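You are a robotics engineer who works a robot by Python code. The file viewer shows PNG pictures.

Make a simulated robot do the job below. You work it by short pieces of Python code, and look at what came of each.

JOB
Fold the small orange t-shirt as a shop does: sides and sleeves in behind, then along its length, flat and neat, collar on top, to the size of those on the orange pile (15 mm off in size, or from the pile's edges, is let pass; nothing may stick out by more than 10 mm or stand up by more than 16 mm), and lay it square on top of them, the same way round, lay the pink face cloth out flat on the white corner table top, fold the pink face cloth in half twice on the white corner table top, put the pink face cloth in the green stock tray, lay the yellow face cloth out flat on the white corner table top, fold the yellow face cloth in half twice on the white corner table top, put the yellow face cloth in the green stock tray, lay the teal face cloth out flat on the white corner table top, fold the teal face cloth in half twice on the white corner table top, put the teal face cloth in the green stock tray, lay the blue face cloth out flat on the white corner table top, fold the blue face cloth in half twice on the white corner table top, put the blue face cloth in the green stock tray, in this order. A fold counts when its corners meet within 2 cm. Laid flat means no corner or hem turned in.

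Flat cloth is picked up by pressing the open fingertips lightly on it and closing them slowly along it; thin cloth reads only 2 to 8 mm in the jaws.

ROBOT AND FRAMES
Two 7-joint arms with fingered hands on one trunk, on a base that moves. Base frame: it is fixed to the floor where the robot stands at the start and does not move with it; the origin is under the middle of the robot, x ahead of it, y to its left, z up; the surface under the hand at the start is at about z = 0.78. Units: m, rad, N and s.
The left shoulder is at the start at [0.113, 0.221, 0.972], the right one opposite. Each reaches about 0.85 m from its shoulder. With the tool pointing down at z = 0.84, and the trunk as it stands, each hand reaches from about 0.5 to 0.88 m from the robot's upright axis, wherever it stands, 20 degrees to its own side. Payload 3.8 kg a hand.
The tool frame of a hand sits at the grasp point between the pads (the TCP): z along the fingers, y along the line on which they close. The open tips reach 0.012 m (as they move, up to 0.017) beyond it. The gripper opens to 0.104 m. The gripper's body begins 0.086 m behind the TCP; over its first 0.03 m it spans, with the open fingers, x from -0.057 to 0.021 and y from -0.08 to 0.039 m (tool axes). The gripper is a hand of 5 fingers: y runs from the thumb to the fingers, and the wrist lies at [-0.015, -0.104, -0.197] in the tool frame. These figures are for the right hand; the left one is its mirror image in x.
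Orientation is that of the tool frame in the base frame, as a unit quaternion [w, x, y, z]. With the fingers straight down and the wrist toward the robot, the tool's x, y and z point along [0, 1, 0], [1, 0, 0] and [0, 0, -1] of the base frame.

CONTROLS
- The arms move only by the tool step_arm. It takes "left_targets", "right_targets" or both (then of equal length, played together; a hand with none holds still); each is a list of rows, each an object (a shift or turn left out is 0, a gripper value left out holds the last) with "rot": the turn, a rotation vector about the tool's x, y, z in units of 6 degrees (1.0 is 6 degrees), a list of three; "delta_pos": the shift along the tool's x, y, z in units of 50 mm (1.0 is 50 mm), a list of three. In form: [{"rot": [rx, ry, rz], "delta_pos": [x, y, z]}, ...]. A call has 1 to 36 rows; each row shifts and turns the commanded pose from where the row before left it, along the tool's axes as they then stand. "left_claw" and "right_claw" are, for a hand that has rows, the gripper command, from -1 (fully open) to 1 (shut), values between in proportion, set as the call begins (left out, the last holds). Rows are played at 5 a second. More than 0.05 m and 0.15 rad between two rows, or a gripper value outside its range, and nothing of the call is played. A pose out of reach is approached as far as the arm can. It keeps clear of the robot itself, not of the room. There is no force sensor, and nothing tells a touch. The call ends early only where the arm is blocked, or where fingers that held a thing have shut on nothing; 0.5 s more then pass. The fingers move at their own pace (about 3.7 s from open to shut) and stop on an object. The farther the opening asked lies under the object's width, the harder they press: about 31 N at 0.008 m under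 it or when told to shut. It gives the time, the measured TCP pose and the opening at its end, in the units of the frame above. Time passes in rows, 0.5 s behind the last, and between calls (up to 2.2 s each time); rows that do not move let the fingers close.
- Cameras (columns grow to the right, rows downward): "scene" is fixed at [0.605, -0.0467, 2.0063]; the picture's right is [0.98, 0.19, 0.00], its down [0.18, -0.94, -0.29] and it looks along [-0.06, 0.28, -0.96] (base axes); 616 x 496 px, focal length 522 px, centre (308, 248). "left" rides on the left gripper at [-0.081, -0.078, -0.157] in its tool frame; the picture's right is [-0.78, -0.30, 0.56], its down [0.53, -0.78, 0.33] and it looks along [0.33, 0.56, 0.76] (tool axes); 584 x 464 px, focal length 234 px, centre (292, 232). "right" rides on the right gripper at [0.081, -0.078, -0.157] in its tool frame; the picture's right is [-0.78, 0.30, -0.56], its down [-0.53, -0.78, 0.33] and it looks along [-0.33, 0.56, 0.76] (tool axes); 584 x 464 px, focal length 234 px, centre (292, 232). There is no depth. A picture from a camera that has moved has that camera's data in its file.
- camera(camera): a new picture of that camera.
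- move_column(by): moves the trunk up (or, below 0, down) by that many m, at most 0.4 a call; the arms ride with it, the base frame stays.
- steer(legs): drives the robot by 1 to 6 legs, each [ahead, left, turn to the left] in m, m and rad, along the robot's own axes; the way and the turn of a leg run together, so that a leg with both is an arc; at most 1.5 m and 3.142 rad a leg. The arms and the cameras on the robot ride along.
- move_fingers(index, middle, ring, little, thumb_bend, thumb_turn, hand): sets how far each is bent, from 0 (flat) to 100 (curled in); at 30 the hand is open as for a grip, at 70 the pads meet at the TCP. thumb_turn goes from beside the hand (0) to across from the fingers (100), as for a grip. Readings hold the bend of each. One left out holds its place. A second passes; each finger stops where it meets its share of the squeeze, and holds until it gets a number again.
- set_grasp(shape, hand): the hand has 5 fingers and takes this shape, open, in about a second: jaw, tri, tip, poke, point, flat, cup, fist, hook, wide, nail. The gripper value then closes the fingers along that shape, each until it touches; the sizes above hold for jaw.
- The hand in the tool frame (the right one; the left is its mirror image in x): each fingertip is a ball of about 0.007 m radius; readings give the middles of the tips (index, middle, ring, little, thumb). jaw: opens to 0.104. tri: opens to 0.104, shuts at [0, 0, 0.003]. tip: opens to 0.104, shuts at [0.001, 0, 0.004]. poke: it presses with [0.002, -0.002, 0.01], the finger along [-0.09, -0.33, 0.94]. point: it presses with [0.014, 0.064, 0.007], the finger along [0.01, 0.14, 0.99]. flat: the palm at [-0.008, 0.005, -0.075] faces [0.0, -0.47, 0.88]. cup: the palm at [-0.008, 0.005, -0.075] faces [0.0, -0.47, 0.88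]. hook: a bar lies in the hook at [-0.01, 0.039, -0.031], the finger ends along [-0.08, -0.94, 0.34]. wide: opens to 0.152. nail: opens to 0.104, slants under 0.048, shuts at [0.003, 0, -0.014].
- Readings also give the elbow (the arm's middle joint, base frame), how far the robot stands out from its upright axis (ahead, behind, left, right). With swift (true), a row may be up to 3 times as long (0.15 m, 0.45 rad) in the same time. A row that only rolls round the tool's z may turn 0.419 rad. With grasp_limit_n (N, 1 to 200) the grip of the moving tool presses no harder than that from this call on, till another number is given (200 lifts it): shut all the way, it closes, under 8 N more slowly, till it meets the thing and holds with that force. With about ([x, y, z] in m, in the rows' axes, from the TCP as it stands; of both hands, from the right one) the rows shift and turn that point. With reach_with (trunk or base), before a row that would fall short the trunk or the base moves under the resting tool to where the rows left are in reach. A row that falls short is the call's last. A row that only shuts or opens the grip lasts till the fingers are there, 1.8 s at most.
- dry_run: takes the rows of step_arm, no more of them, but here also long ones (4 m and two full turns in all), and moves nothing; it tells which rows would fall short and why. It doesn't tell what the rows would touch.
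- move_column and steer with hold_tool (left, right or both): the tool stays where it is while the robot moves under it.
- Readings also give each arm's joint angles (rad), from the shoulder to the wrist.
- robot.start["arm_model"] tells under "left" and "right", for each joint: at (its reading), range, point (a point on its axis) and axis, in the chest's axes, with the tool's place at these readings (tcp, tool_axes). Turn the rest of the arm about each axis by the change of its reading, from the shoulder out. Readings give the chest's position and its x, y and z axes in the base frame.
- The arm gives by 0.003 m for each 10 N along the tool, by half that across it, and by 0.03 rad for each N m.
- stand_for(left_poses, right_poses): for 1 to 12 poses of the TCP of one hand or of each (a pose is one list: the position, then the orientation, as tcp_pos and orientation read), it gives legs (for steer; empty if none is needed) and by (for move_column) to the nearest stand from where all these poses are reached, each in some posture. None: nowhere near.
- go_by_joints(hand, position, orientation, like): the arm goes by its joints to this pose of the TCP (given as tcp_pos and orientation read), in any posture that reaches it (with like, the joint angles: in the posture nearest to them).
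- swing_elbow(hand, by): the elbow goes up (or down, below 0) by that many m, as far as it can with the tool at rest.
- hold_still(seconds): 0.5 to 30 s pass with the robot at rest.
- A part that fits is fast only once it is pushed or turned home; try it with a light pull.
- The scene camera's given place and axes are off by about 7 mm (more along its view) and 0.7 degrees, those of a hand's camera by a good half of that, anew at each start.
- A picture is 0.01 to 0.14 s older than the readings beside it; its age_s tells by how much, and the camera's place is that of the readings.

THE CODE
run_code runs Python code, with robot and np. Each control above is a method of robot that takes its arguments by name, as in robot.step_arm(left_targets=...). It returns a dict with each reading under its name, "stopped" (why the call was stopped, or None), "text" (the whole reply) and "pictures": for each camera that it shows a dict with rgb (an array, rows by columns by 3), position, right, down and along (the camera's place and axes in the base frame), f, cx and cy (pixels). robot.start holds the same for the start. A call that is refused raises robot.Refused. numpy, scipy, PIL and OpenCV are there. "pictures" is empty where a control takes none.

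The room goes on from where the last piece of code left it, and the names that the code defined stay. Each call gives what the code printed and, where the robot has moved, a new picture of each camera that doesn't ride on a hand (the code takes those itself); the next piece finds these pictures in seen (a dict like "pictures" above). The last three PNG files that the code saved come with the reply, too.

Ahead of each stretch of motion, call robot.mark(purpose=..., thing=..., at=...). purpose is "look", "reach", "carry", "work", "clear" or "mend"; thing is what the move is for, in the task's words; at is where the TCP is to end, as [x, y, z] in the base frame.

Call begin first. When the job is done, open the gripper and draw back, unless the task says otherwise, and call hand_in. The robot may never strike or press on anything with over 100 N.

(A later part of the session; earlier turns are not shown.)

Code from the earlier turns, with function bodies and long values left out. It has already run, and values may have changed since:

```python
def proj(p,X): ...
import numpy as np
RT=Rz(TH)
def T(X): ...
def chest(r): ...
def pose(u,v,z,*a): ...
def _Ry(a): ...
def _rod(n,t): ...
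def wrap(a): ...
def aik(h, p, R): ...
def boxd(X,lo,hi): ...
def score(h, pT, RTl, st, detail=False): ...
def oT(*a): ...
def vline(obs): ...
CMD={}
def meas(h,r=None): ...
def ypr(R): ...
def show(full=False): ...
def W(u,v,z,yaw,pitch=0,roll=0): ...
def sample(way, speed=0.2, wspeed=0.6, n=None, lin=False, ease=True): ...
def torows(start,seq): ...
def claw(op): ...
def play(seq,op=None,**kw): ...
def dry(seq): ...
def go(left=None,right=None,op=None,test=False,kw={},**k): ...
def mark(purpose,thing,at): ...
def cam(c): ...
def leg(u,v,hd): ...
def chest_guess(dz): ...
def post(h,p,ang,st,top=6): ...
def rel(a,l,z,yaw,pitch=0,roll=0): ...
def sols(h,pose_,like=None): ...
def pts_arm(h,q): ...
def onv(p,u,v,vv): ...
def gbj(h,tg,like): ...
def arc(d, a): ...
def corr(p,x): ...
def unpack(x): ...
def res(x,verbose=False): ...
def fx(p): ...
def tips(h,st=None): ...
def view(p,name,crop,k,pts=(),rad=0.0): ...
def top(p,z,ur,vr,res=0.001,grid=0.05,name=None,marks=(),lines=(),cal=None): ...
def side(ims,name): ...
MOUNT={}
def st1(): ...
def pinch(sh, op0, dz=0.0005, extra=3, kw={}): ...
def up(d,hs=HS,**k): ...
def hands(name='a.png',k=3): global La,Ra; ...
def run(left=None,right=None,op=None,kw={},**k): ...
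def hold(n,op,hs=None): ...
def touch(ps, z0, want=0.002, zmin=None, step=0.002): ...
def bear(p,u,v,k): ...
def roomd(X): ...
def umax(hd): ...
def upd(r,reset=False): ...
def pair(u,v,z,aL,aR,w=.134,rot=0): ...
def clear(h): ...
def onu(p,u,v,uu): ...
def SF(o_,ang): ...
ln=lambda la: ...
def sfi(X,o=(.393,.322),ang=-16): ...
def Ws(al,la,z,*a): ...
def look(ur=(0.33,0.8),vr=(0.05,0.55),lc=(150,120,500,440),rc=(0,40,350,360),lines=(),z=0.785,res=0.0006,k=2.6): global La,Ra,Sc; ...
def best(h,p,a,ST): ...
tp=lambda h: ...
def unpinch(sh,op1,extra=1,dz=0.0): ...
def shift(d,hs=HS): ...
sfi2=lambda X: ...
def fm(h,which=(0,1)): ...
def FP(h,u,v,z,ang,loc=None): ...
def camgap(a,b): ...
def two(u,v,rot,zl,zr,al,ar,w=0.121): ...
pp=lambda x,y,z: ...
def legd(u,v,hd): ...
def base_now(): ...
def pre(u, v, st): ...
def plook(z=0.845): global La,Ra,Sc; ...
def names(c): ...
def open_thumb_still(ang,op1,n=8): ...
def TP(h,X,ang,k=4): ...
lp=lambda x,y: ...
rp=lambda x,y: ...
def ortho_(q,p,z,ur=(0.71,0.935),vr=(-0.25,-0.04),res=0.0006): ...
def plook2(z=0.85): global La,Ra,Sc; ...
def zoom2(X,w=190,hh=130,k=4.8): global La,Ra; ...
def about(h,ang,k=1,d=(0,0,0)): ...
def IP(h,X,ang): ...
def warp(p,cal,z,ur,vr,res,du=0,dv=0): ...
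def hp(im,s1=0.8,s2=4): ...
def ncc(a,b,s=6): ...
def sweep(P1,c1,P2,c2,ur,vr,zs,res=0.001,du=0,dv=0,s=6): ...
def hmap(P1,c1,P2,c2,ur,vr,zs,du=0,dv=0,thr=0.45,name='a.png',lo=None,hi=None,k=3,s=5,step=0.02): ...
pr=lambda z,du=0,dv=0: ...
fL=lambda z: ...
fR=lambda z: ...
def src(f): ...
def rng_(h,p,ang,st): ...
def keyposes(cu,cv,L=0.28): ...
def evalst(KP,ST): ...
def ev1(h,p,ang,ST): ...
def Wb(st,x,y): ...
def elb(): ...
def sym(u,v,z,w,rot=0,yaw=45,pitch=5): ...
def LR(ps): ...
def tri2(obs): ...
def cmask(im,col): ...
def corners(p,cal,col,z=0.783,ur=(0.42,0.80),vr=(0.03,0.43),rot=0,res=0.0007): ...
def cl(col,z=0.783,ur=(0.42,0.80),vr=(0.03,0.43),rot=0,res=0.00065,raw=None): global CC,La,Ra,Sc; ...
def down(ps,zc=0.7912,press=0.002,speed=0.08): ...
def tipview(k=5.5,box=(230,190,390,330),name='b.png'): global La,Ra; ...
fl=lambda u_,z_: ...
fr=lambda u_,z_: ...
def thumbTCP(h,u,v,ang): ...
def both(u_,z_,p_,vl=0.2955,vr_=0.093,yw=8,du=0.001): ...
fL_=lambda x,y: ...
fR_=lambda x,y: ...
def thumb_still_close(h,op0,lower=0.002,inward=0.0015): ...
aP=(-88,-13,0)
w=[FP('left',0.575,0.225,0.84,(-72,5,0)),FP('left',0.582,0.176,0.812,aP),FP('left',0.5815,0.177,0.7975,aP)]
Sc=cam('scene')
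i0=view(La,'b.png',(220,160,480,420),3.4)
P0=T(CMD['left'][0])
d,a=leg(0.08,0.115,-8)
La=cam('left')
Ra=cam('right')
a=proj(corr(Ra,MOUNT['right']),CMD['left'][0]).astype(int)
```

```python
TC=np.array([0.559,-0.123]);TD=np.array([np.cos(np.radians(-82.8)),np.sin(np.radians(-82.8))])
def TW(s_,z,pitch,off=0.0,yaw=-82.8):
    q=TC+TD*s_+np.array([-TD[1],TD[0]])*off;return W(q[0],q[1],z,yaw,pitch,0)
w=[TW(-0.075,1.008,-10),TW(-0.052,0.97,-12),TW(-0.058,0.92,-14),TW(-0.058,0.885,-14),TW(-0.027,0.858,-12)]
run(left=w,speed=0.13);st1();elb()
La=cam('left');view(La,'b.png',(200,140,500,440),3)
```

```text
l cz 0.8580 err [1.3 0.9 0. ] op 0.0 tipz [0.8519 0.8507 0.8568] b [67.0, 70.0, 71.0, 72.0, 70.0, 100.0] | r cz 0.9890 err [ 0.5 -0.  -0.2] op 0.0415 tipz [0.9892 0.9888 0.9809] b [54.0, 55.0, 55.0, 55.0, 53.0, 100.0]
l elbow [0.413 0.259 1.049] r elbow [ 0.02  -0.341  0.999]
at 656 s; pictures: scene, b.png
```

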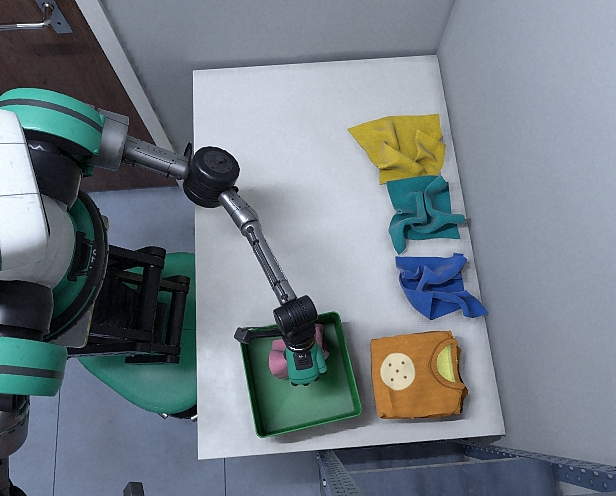

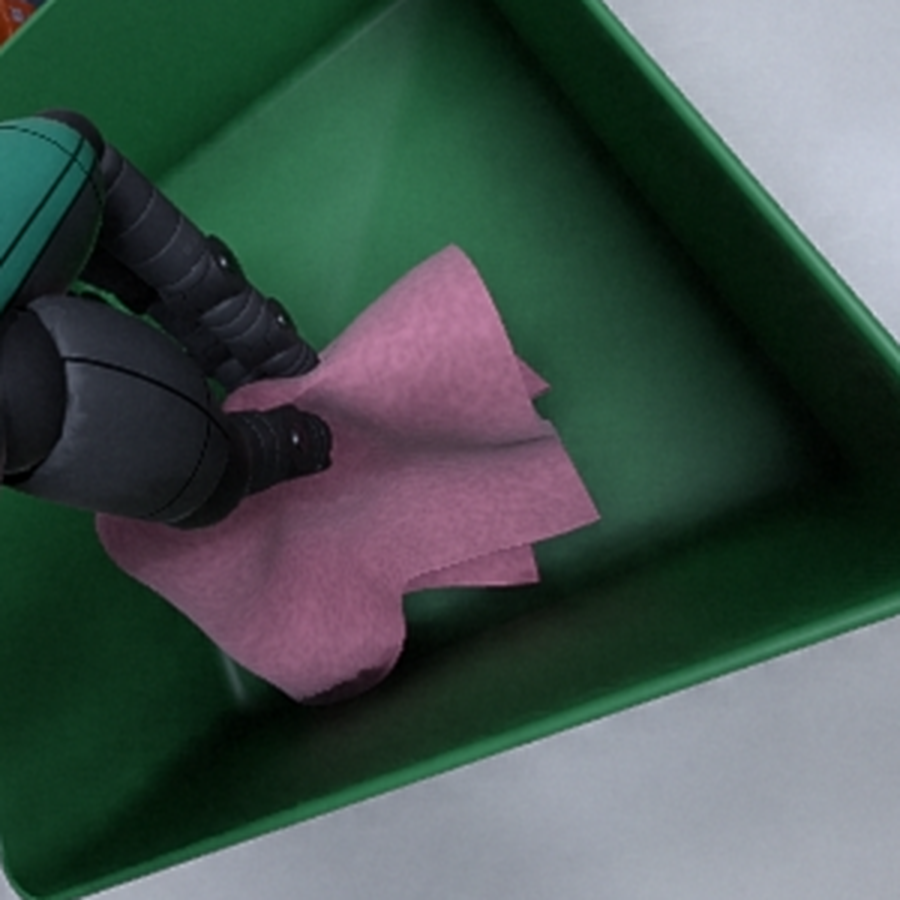

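```python
Sc=cam('scene');Ra=cam('right');a=proj(corr(Ra,MOUNT['right']),CMD['left'][0]).astype(int);print(a)
side([view(La,'b.png',(330,210,430,350),8),view(Sc,'b.png',(250,315,340,405),10)],'b.png')
side([top(La,0.785,(0.46,0.66),(-0.16,0.0),res=0.0003,grid=0.02,cal=MOUNT['left']),top(Sc,0.785,(0.46,0.66),(-0.16,0.0),res=0.0003,grid=0.02)],'a.png');print(T(CMD['left'][0]),T(La['position']))
```

```text
[128 123]
[ 0.555616  -0.0962129  0.858    ] [ 0.47050192 -0.06365113  1.0276    ]
at 656 s; pictures: b.png, a.png
```

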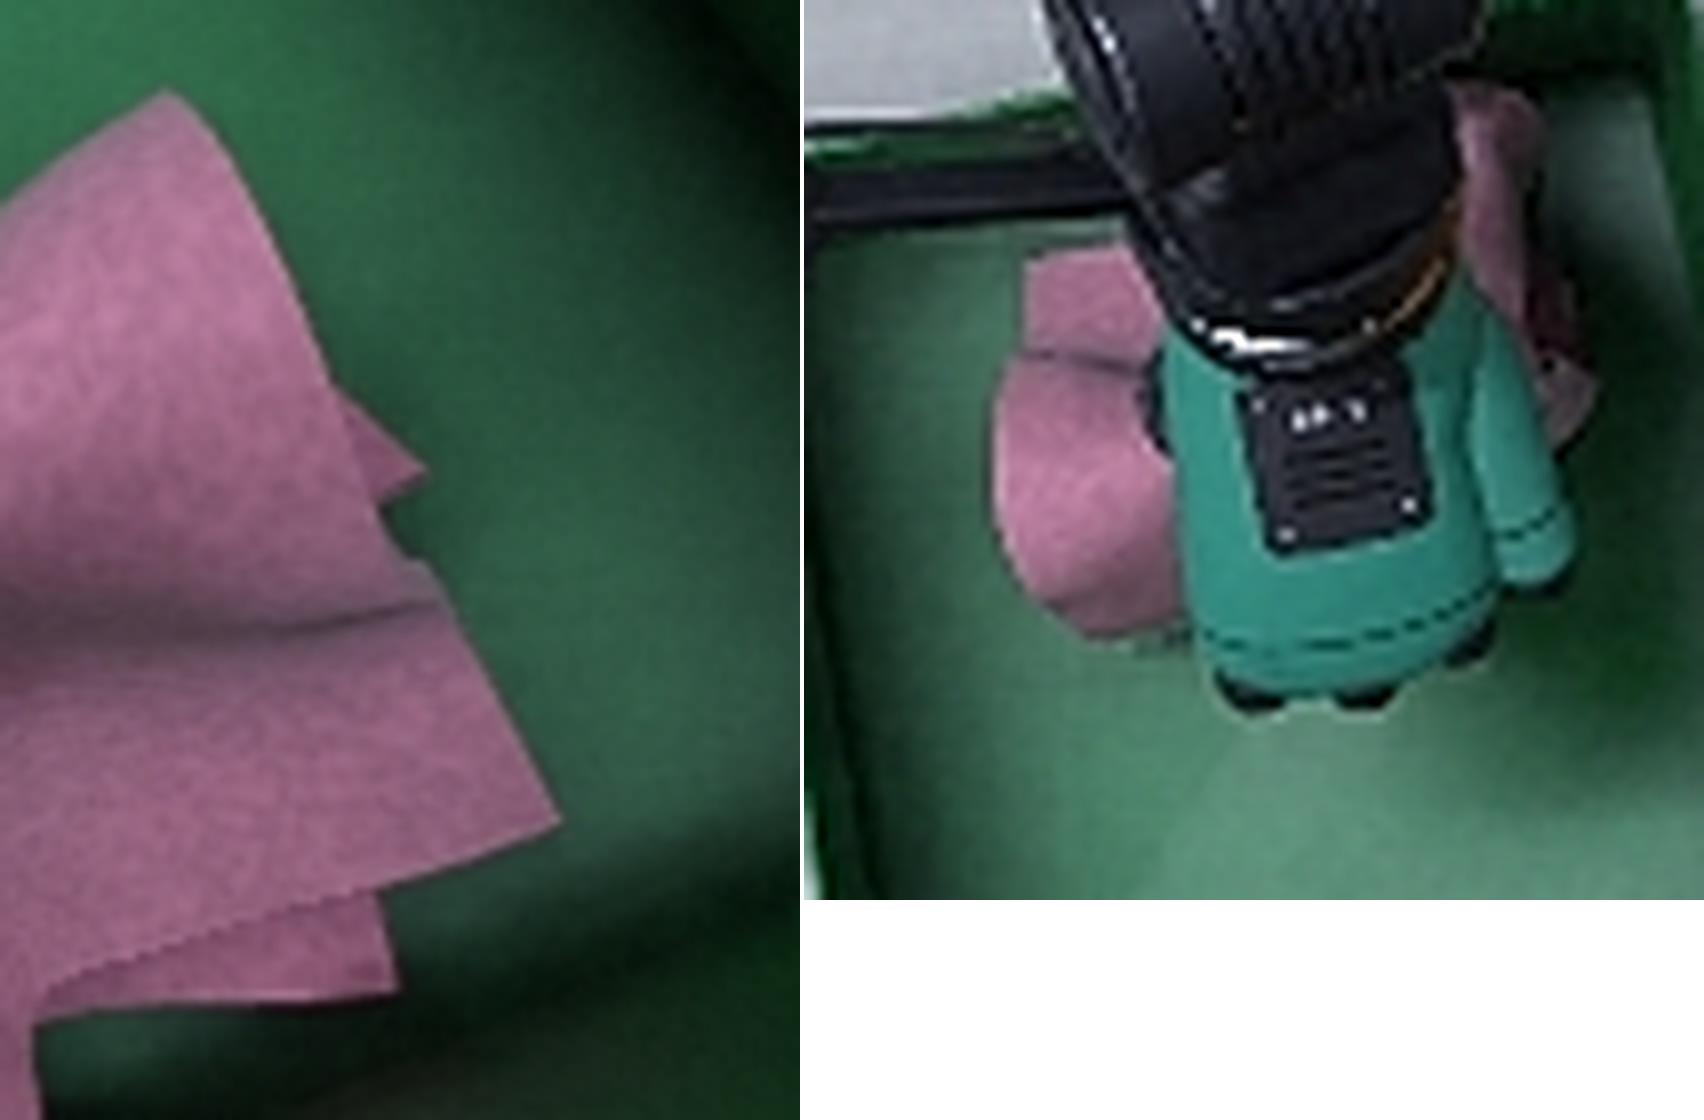

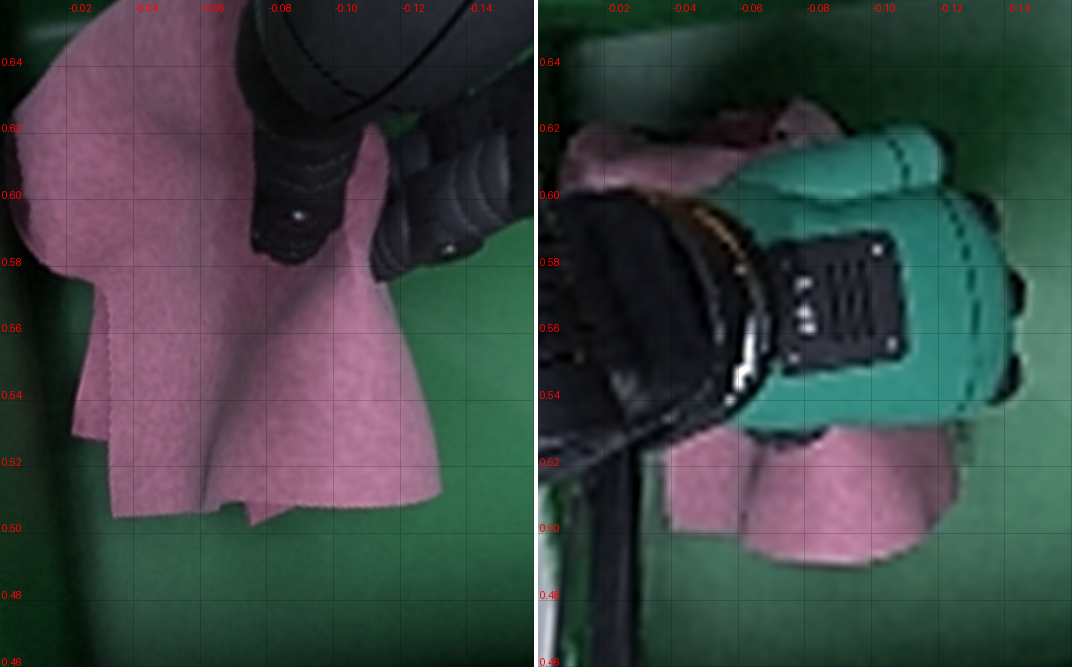

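```python
run(left=[TW(-0.005,0.866,-11)],speed=0.06)
La=cam('left');i0=top(La,0.785,(0.46,0.66),(-0.20,0.0),res=0.0003,grid=0.02,cal=MOUNT['left'])
run(left=[TW(0.02,0.842,-8),TW(0.041,0.812,-4)],speed=0.06);st1();elb()
La=cam('left');Sc=cam('scene')
side([i0,top(La,0.788,(0.46,0.66),(-0.20,0.0),res=0.0003,grid=0.02,cal=MOUNT['left'])],'a.png')
view(La,'b.png',(200,140,500,440),3)
```

```text
l cz 0.8120 err [ 1.1 -0.1  0.3] op 0.0 tipz [0.8069 0.8063 0.8087] b [66.0, 70.0, 71.0, 72.0, 70.0, 100.0] | r cz 0.9890 err [0.3 0.  0.1] op 0.0415 tipz [0.9895 0.9891 0.9812] b [54.0, 55.0, 55.0, 55.0, 53.0, 100.0]
l elbow [0.406 0.208 1.073] r elbow [ 0.02  -0.341  0.998]
at 659 s; pictures: scene, a.png, b.png
```

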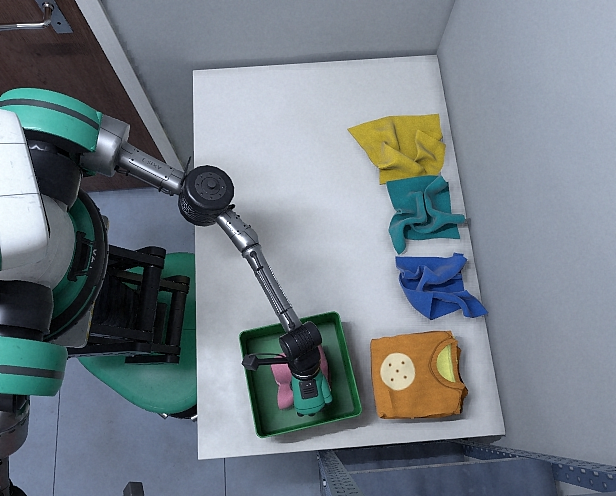

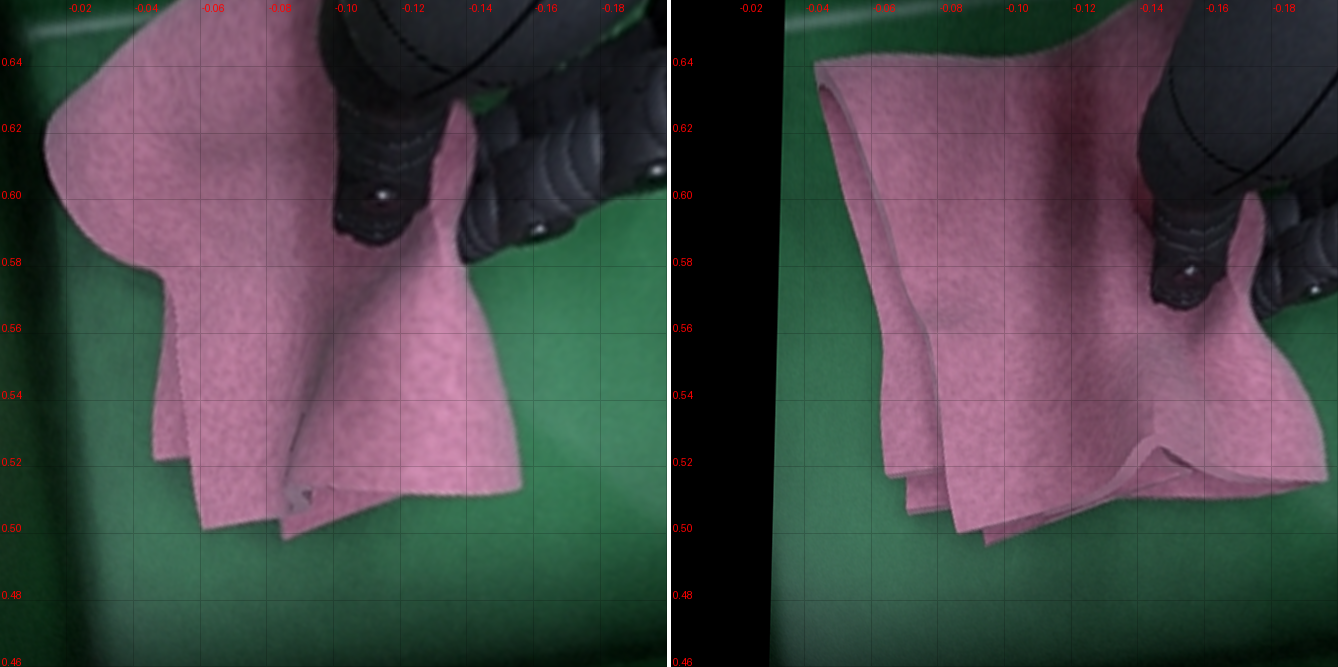

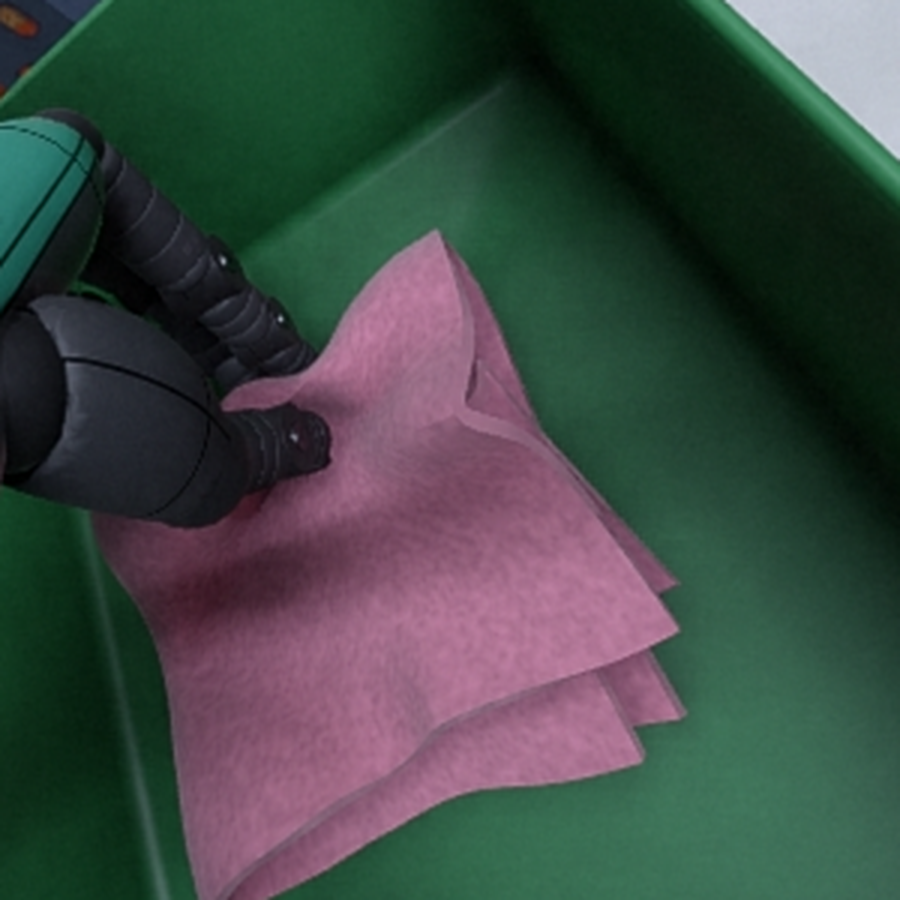

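```python
w=[TW(0.008,0.86,-8),TW(-0.03,0.908,-10),TW(-0.086,0.91,-12)]
mark('mend','pink face cloth',TW(0.05,0.808,4))
run(left=w,speed=0.08);st1();elb()
La=cam('left');Sc=cam('scene');Ra=cam('right');a=proj(corr(Ra,MOUNT['right']),CMD['left'][0]).astype(int);print(a)
side([view(La,'b.png',(200,140,500,440),3),view(Ra,'b.png',(max(0,a[0]-60),max(0,a[1]-30),max(0,a[0]-60)+140,max(0,a[1]-30)+130),6.5)],'b.png')
```

```text
l cz 0.9100 err [-0.   0.  -0.4] op 0.0 tipz [0.9036 0.9032 0.9076] b [67.0, 70.0, 71.0, 72.0, 70.0, 100.0] | r cz 0.9890 err [ 0.5 -0.1  0. ] op 0.0415 tipz [0.9895 0.989  0.9811] b [54.0, 55.0, 55.0, 55.0, 53.0, 100.0]
l elbow [0.441 0.334 1.115] r elbow [ 0.02  -0.341  0.999]
[85 51]
at 662 s; pictures: scene, b.png
```

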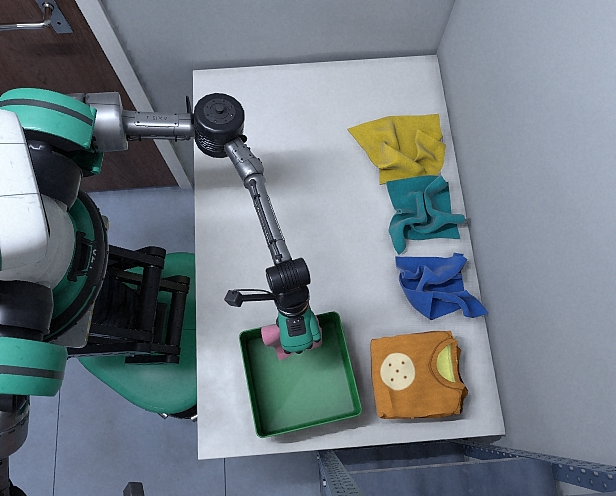

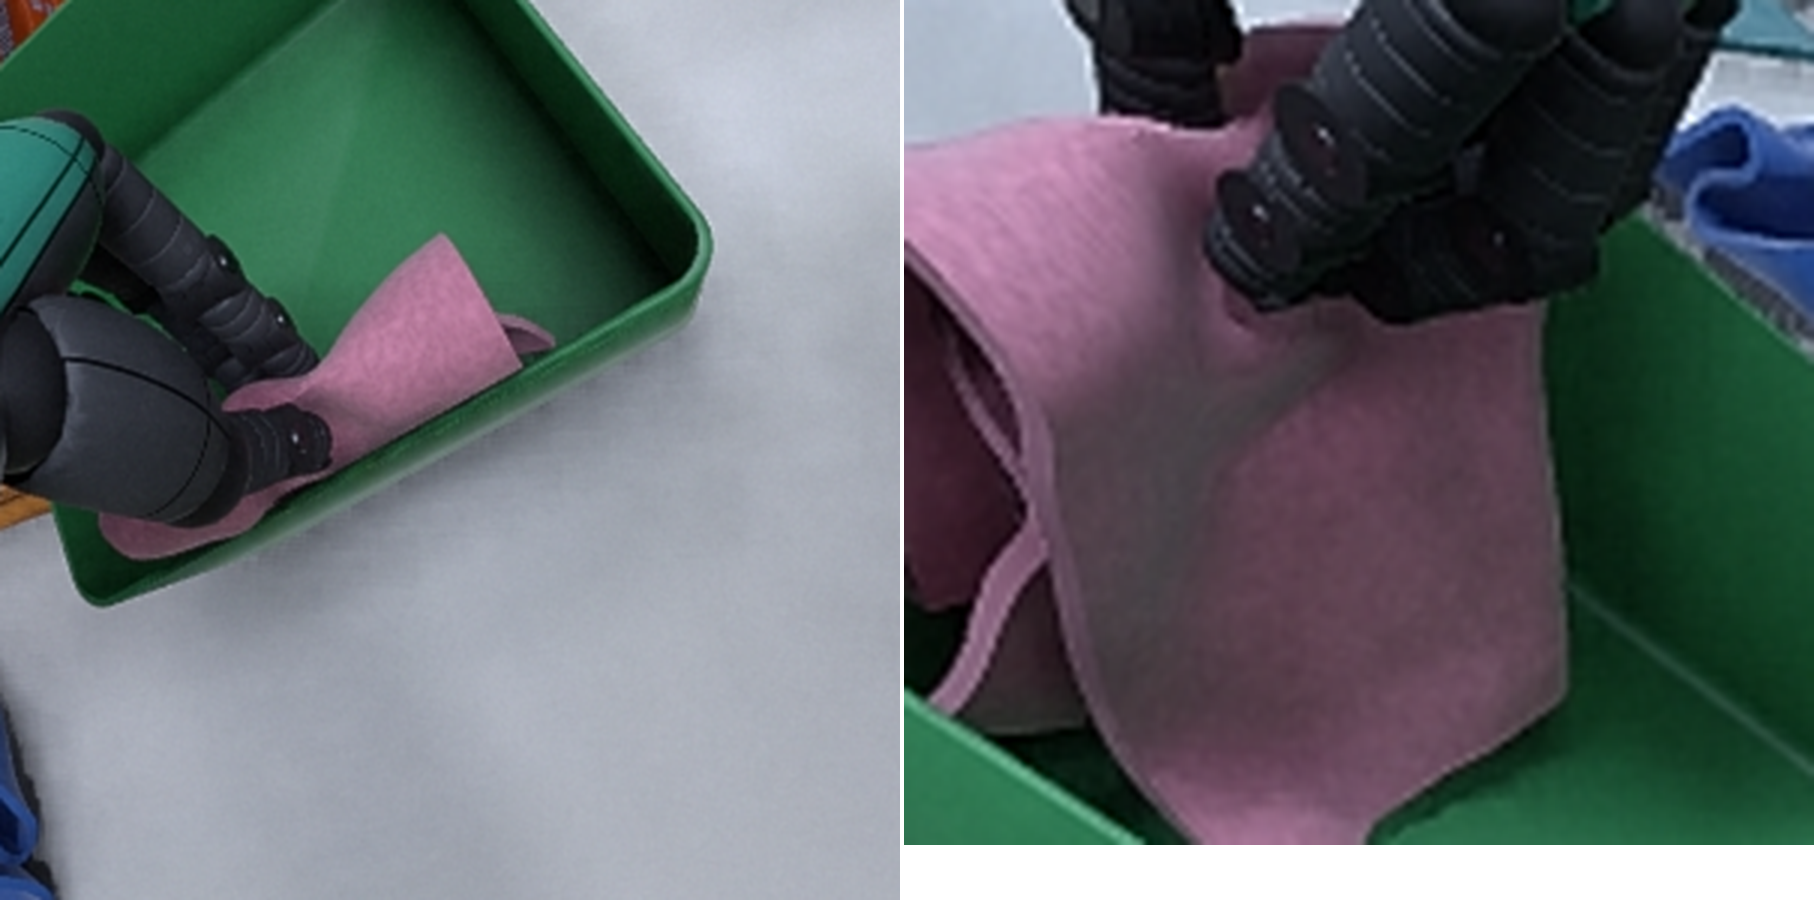

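```python
side([view(Sc,'b.png',(245,305,335,385),10),view(Ra,'b.png',(0,0,220,200),4.4)],'b.png')
print(T(Ra['position']),T(La['position']))
side([top(La,0.79,(0.46,0.66),(-0.14,0.0),res=0.0003,grid=0.02,cal=MOUNT['left']),top(Sc,0.79,(0.46,0.66),(-0.14,0.0),res=0.0003,grid=0.02),top(Ra,0.79,(0.46,0.66),(-0.14,0.0),res=0.0003,grid=0.02,cal=MOUNT['right'])],'a.png')
```

```text
[ 0.31104594 -0.29474308  1.1298    ] [ 0.46328836 -0.00509368  1.0794    ]
at 662 s; pictures: b.png, a.png
```

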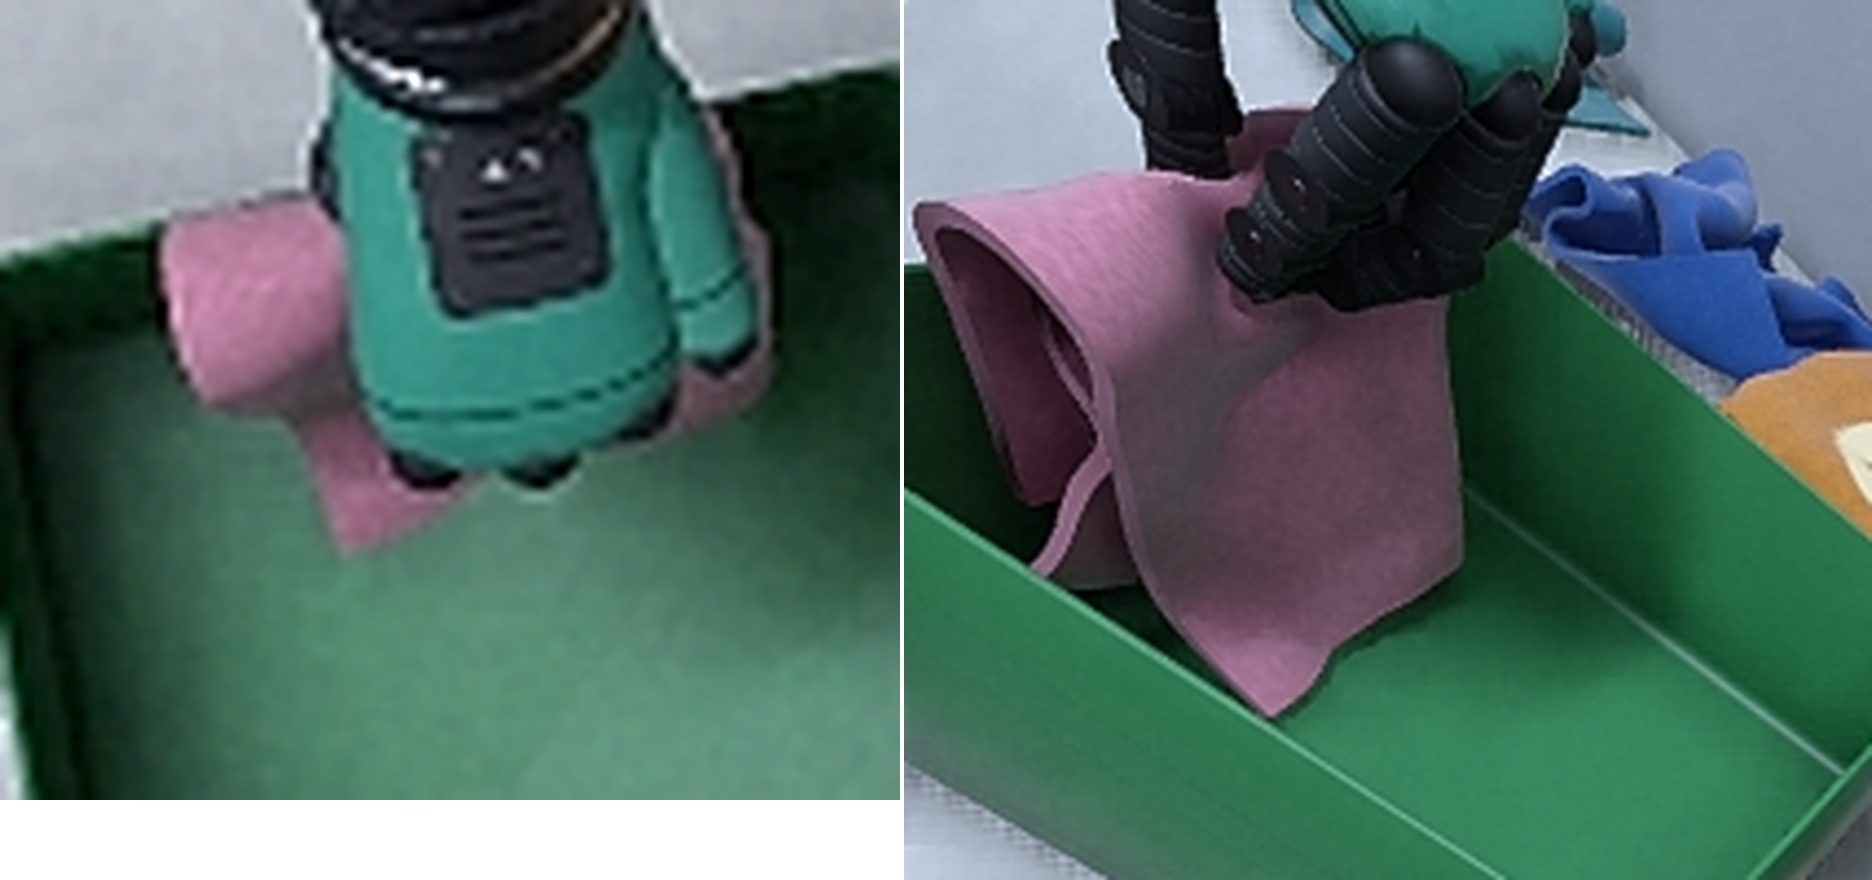

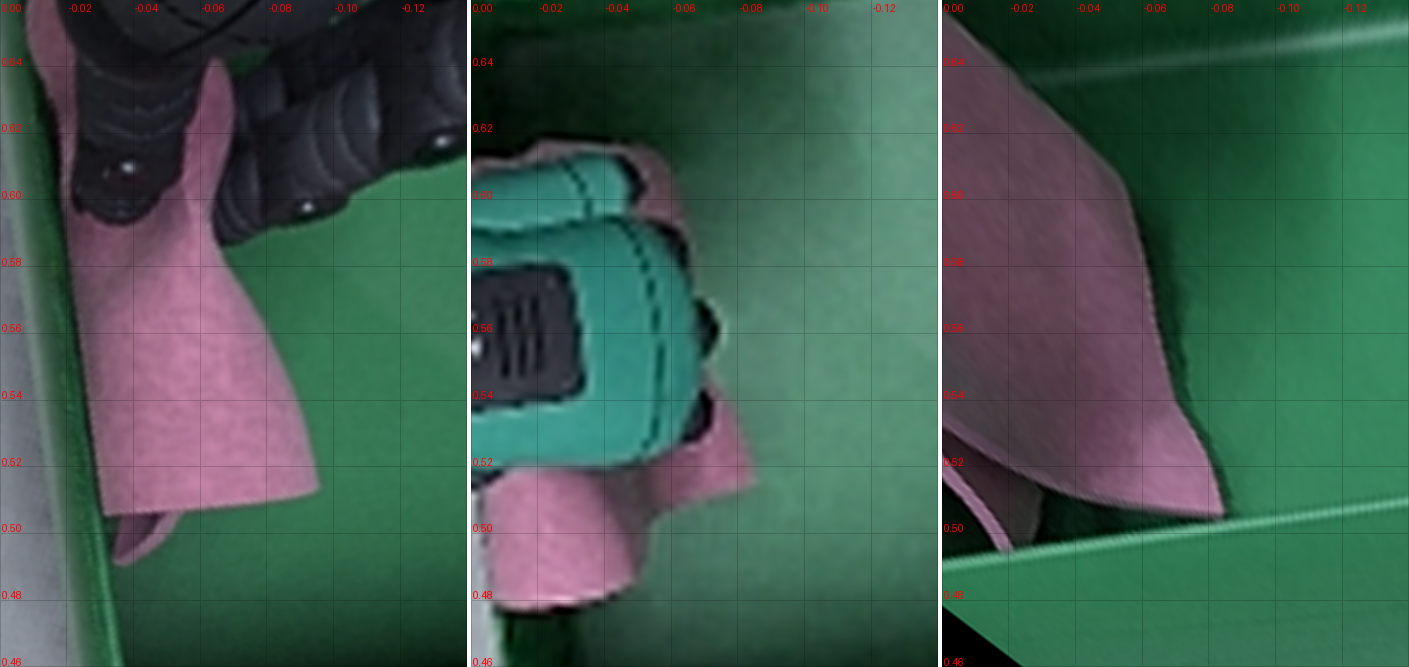

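```python
run(left=[TW(-0.094,0.938,-14)],speed=0.06)
Sc=cam('scene');Ra=cam('right');i0=view(Ra,'b.png',(0,0,220,200),4)
run(left=[TW(-0.088,0.914,-14),TW(-0.046,0.894,-14)],speed=0.06)
Sc=cam('scene');Ra=cam('right');La=cam('left')
side([i0,view(Ra,'b.png',(0,0,220,200),4)],'b.png')
side([top(La,0.79,(0.46,0.66),(-0.14,0.0),res=0.0003,grid=0.02,cal=MOUNT['left']),top(Sc,0.79,(0.46,0.66),(-0.14,0.0),res=0.0003,grid=0.02),top(Ra,0.79,(0.46,0.66),(-0.14,0.0),res=0.0003,grid=0.02,cal=MOUNT['right'])],'a.png')
```

```text
at 666 s; pictures: scene, b.png, a.png
```

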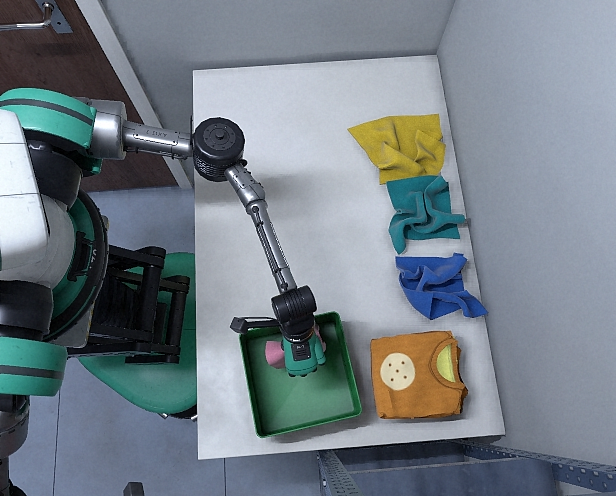

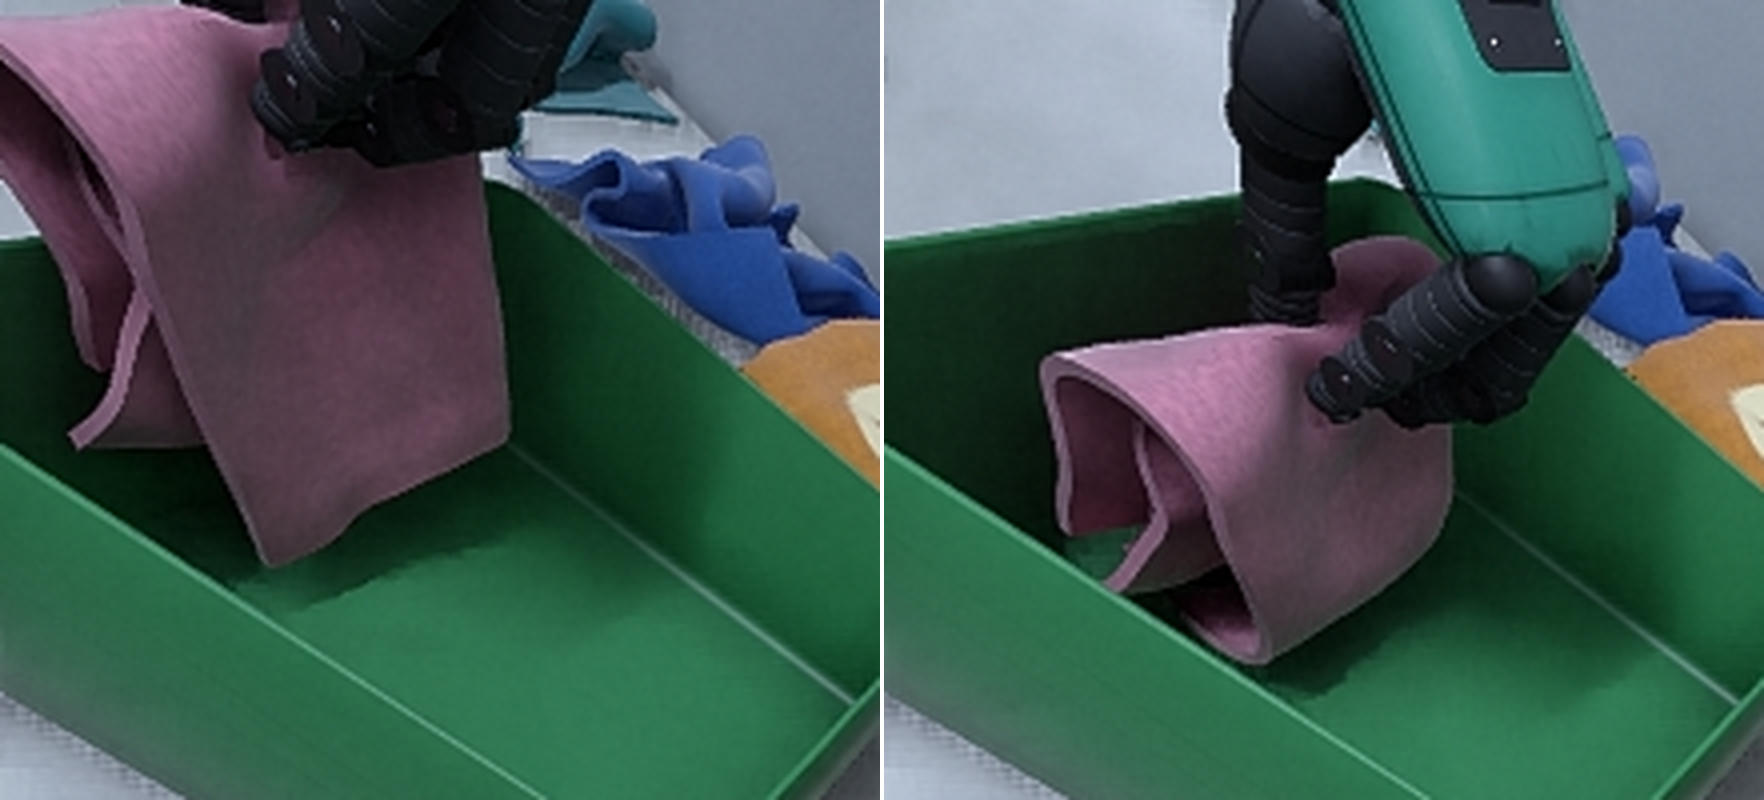

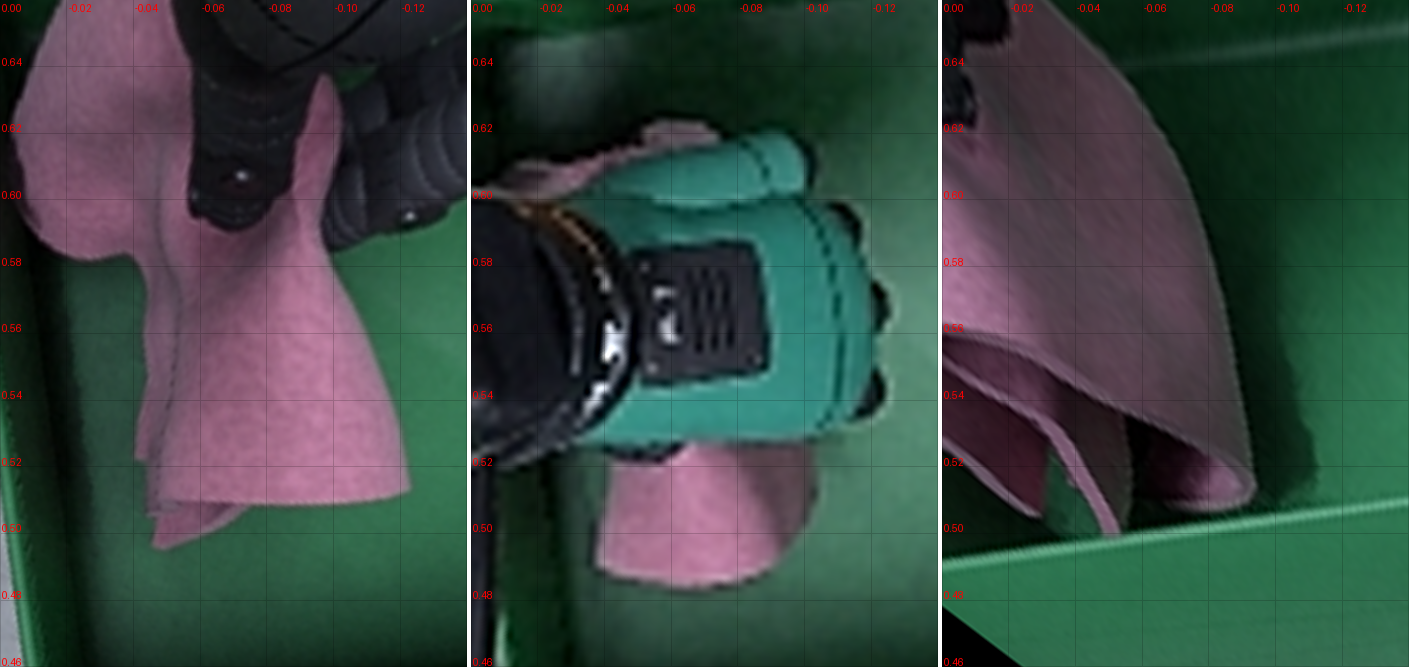

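```python
run(left=[TW(-0.014,0.882,-13),TW(0.014,0.860,-10),TW(0.036,0.834,-5),TW(0.052,0.808,0)],speed=0.06);st1();elb()
La=cam('left');Sc=cam('scene');Ra=cam('right')
side([top(La,0.788,(0.46,0.66),(-0.22,-0.02),res=0.0003,grid=0.02,cal=MOUNT['left']),top(Sc,0.79,(0.46,0.68),(-0.24,-0.02),res=0.0003,grid=0.02)],'a.png')
view(La,'b.png',(200,140,500,460),3)
```

```text
l cz 0.8080 err [0.7 0.  0.7] op 0.0 tipz [0.8037 0.8028 0.804 ] b [66.0, 69.0, 71.0, 72.0, 70.0, 100.0] | r cz 0.9890 err [ 0.4 -0.1  0.1] op 0.0415 tipz [0.9896 0.9891 0.9812] b [54.0, 55.0, 55.0, 55.0, 53.0, 100.0]
l elbow [0.403 0.211 1.063] r elbow [ 0.02  -0.341  0.998]
at 669 s; pictures: scene, a.png, b.png
```

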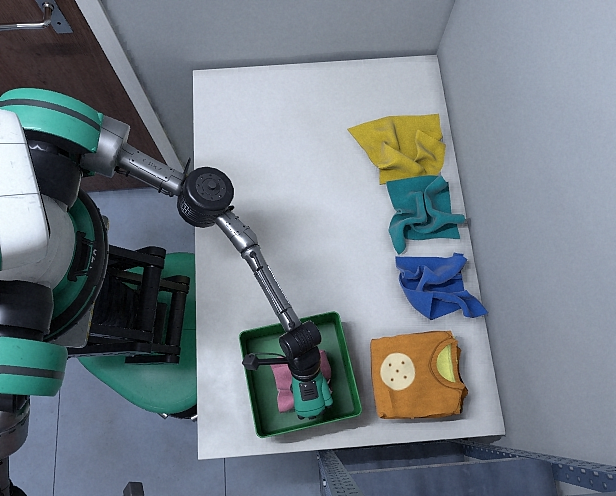

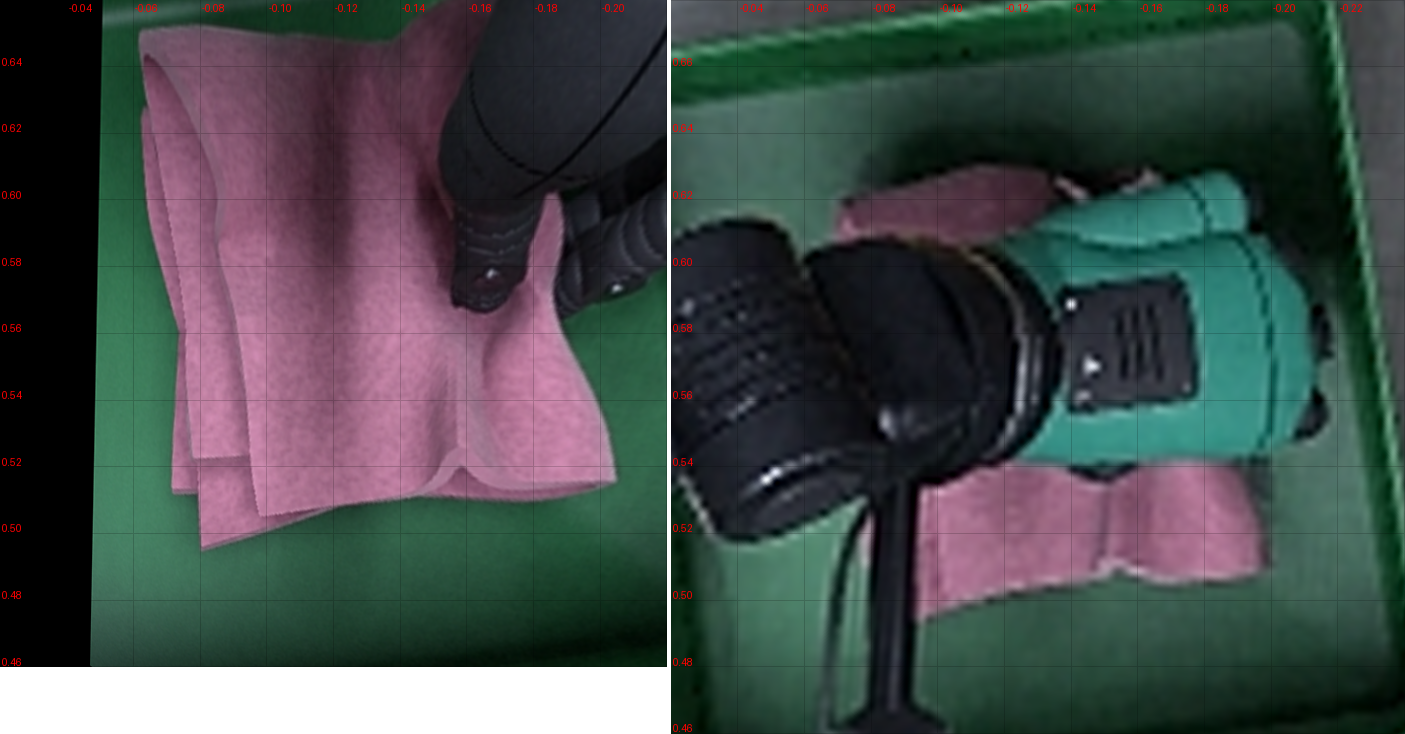

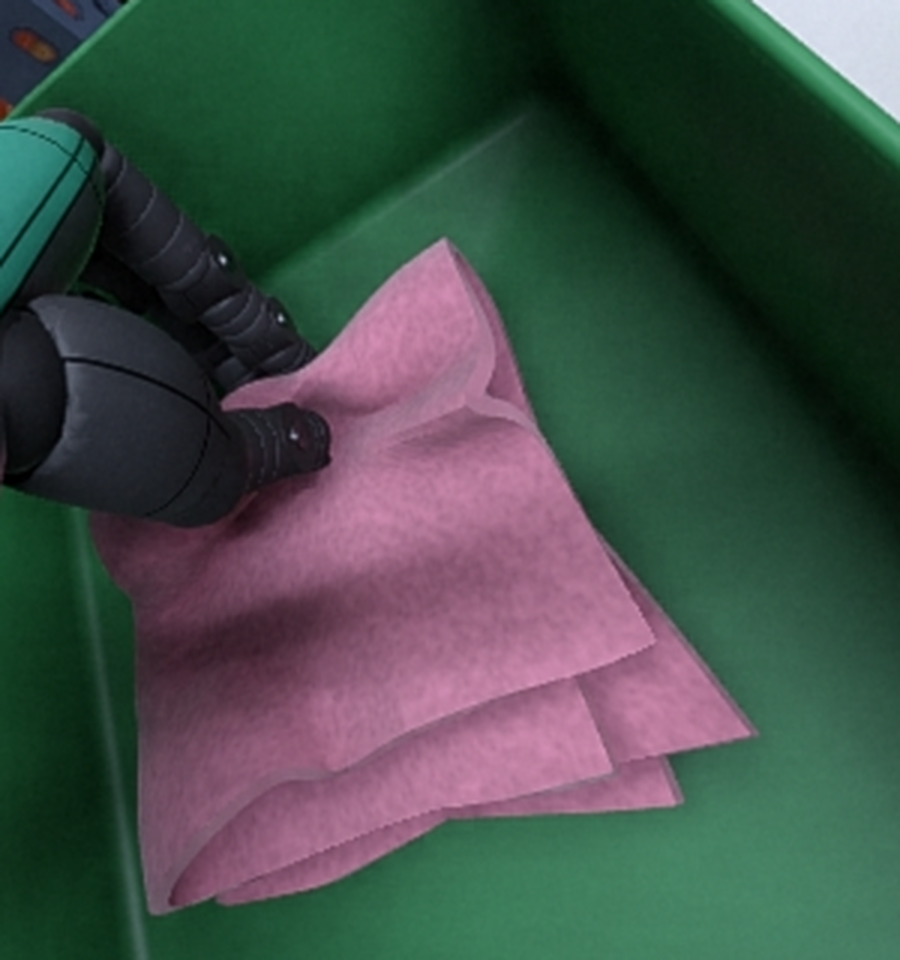

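```python
ps=-15;dv=np.array([np.cos(np.radians(ps)),np.sin(np.radians(ps))]);E1=np.array([0.655,0.175])
def LW(s_,z,pitch): q=E1+dv*s_;return W(q[0],q[1],z,ps,pitch,0)
w=[TW(0.012,0.862,-6),TW(-0.03,0.94,-8),TW(-0.05,1.03,-8,yaw=-75),W(0.52,0.11,1.03,-45,-8,0),LW(-0.185,0.965,-8),LW(-0.175,0.918,-10),LW(-0.125,0.89,-12),LW(-0.075,0.858,-13),LW(-0.03,0.826,-13),LW(0,0.803,-13)]
for p,ang in [((0.476,0.223,0.965),(-15,-8,0)),((0.486,0.22,0.918),(-15,-10,0)),((0.655,0.175,0.803),(-15,-13,0))]: print(rng_('left',p,ang,(0.078,0.113,-7.8,0.17)))
mark('mend','pink face cloth',w[-1])
run(left=w[:5],speed=0.17);elb()
run(left=w[5:],speed=0.08);st1();elb()
La=cam('left');Sc=cam('scene')
side([top(La,0.788,(0.50,0.72),(0.08,0.30),res=0.0003,grid=0.02,cal=MOUNT['left']),top(Sc,0.79,(0.50,0.72),(0.08,0.30),res=0.0003,grid=0.02)],'a.png')
view(La,'b.png',(200,140,500,464),3)
```

```text
l (0.476, 0.223, 0.965) (-15, -8, 0) NONE slack 0.362
l (0.486, 0.22, 0.918) (-15, -10, 0) slack 0.341 n 30 bestsc 0.12 elb u 0.25..0.33 v 0.44..0.57 z 0.92..1.26 clear 0.09..0.13
l (0.655, 0.175, 0.803) (-15, -13, 0) slack 0.134 n 44 bestsc 0.95 elb u 0.29..0.43 v 0.23..0.46 z 0.92..1.22 clear 0.08..0.19
l elbow [0.309 0.572 1.156] r elbow [ 0.02  -0.341  0.999]
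l cz 0.8030 err [ 0.5 -0.2  0.8] op 0.0 tipz [0.7973 0.7969 0.8032] b [69.0, 69.0, 71.0, 72.0, 70.0, 100.0] | r cz 0.9890 err [ 0.4 -0.   0.1] op 0.0415 tipz [0.9895 0.9891 0.9812] b [54.0, 55.0, 55.0, 55.0, 53.0, 100.0]
l elbow [0.404 0.456 1.092] r elbow [ 0.02  -0.341  0.998]
at 678 s; pictures: scene, a.png, b.png
```

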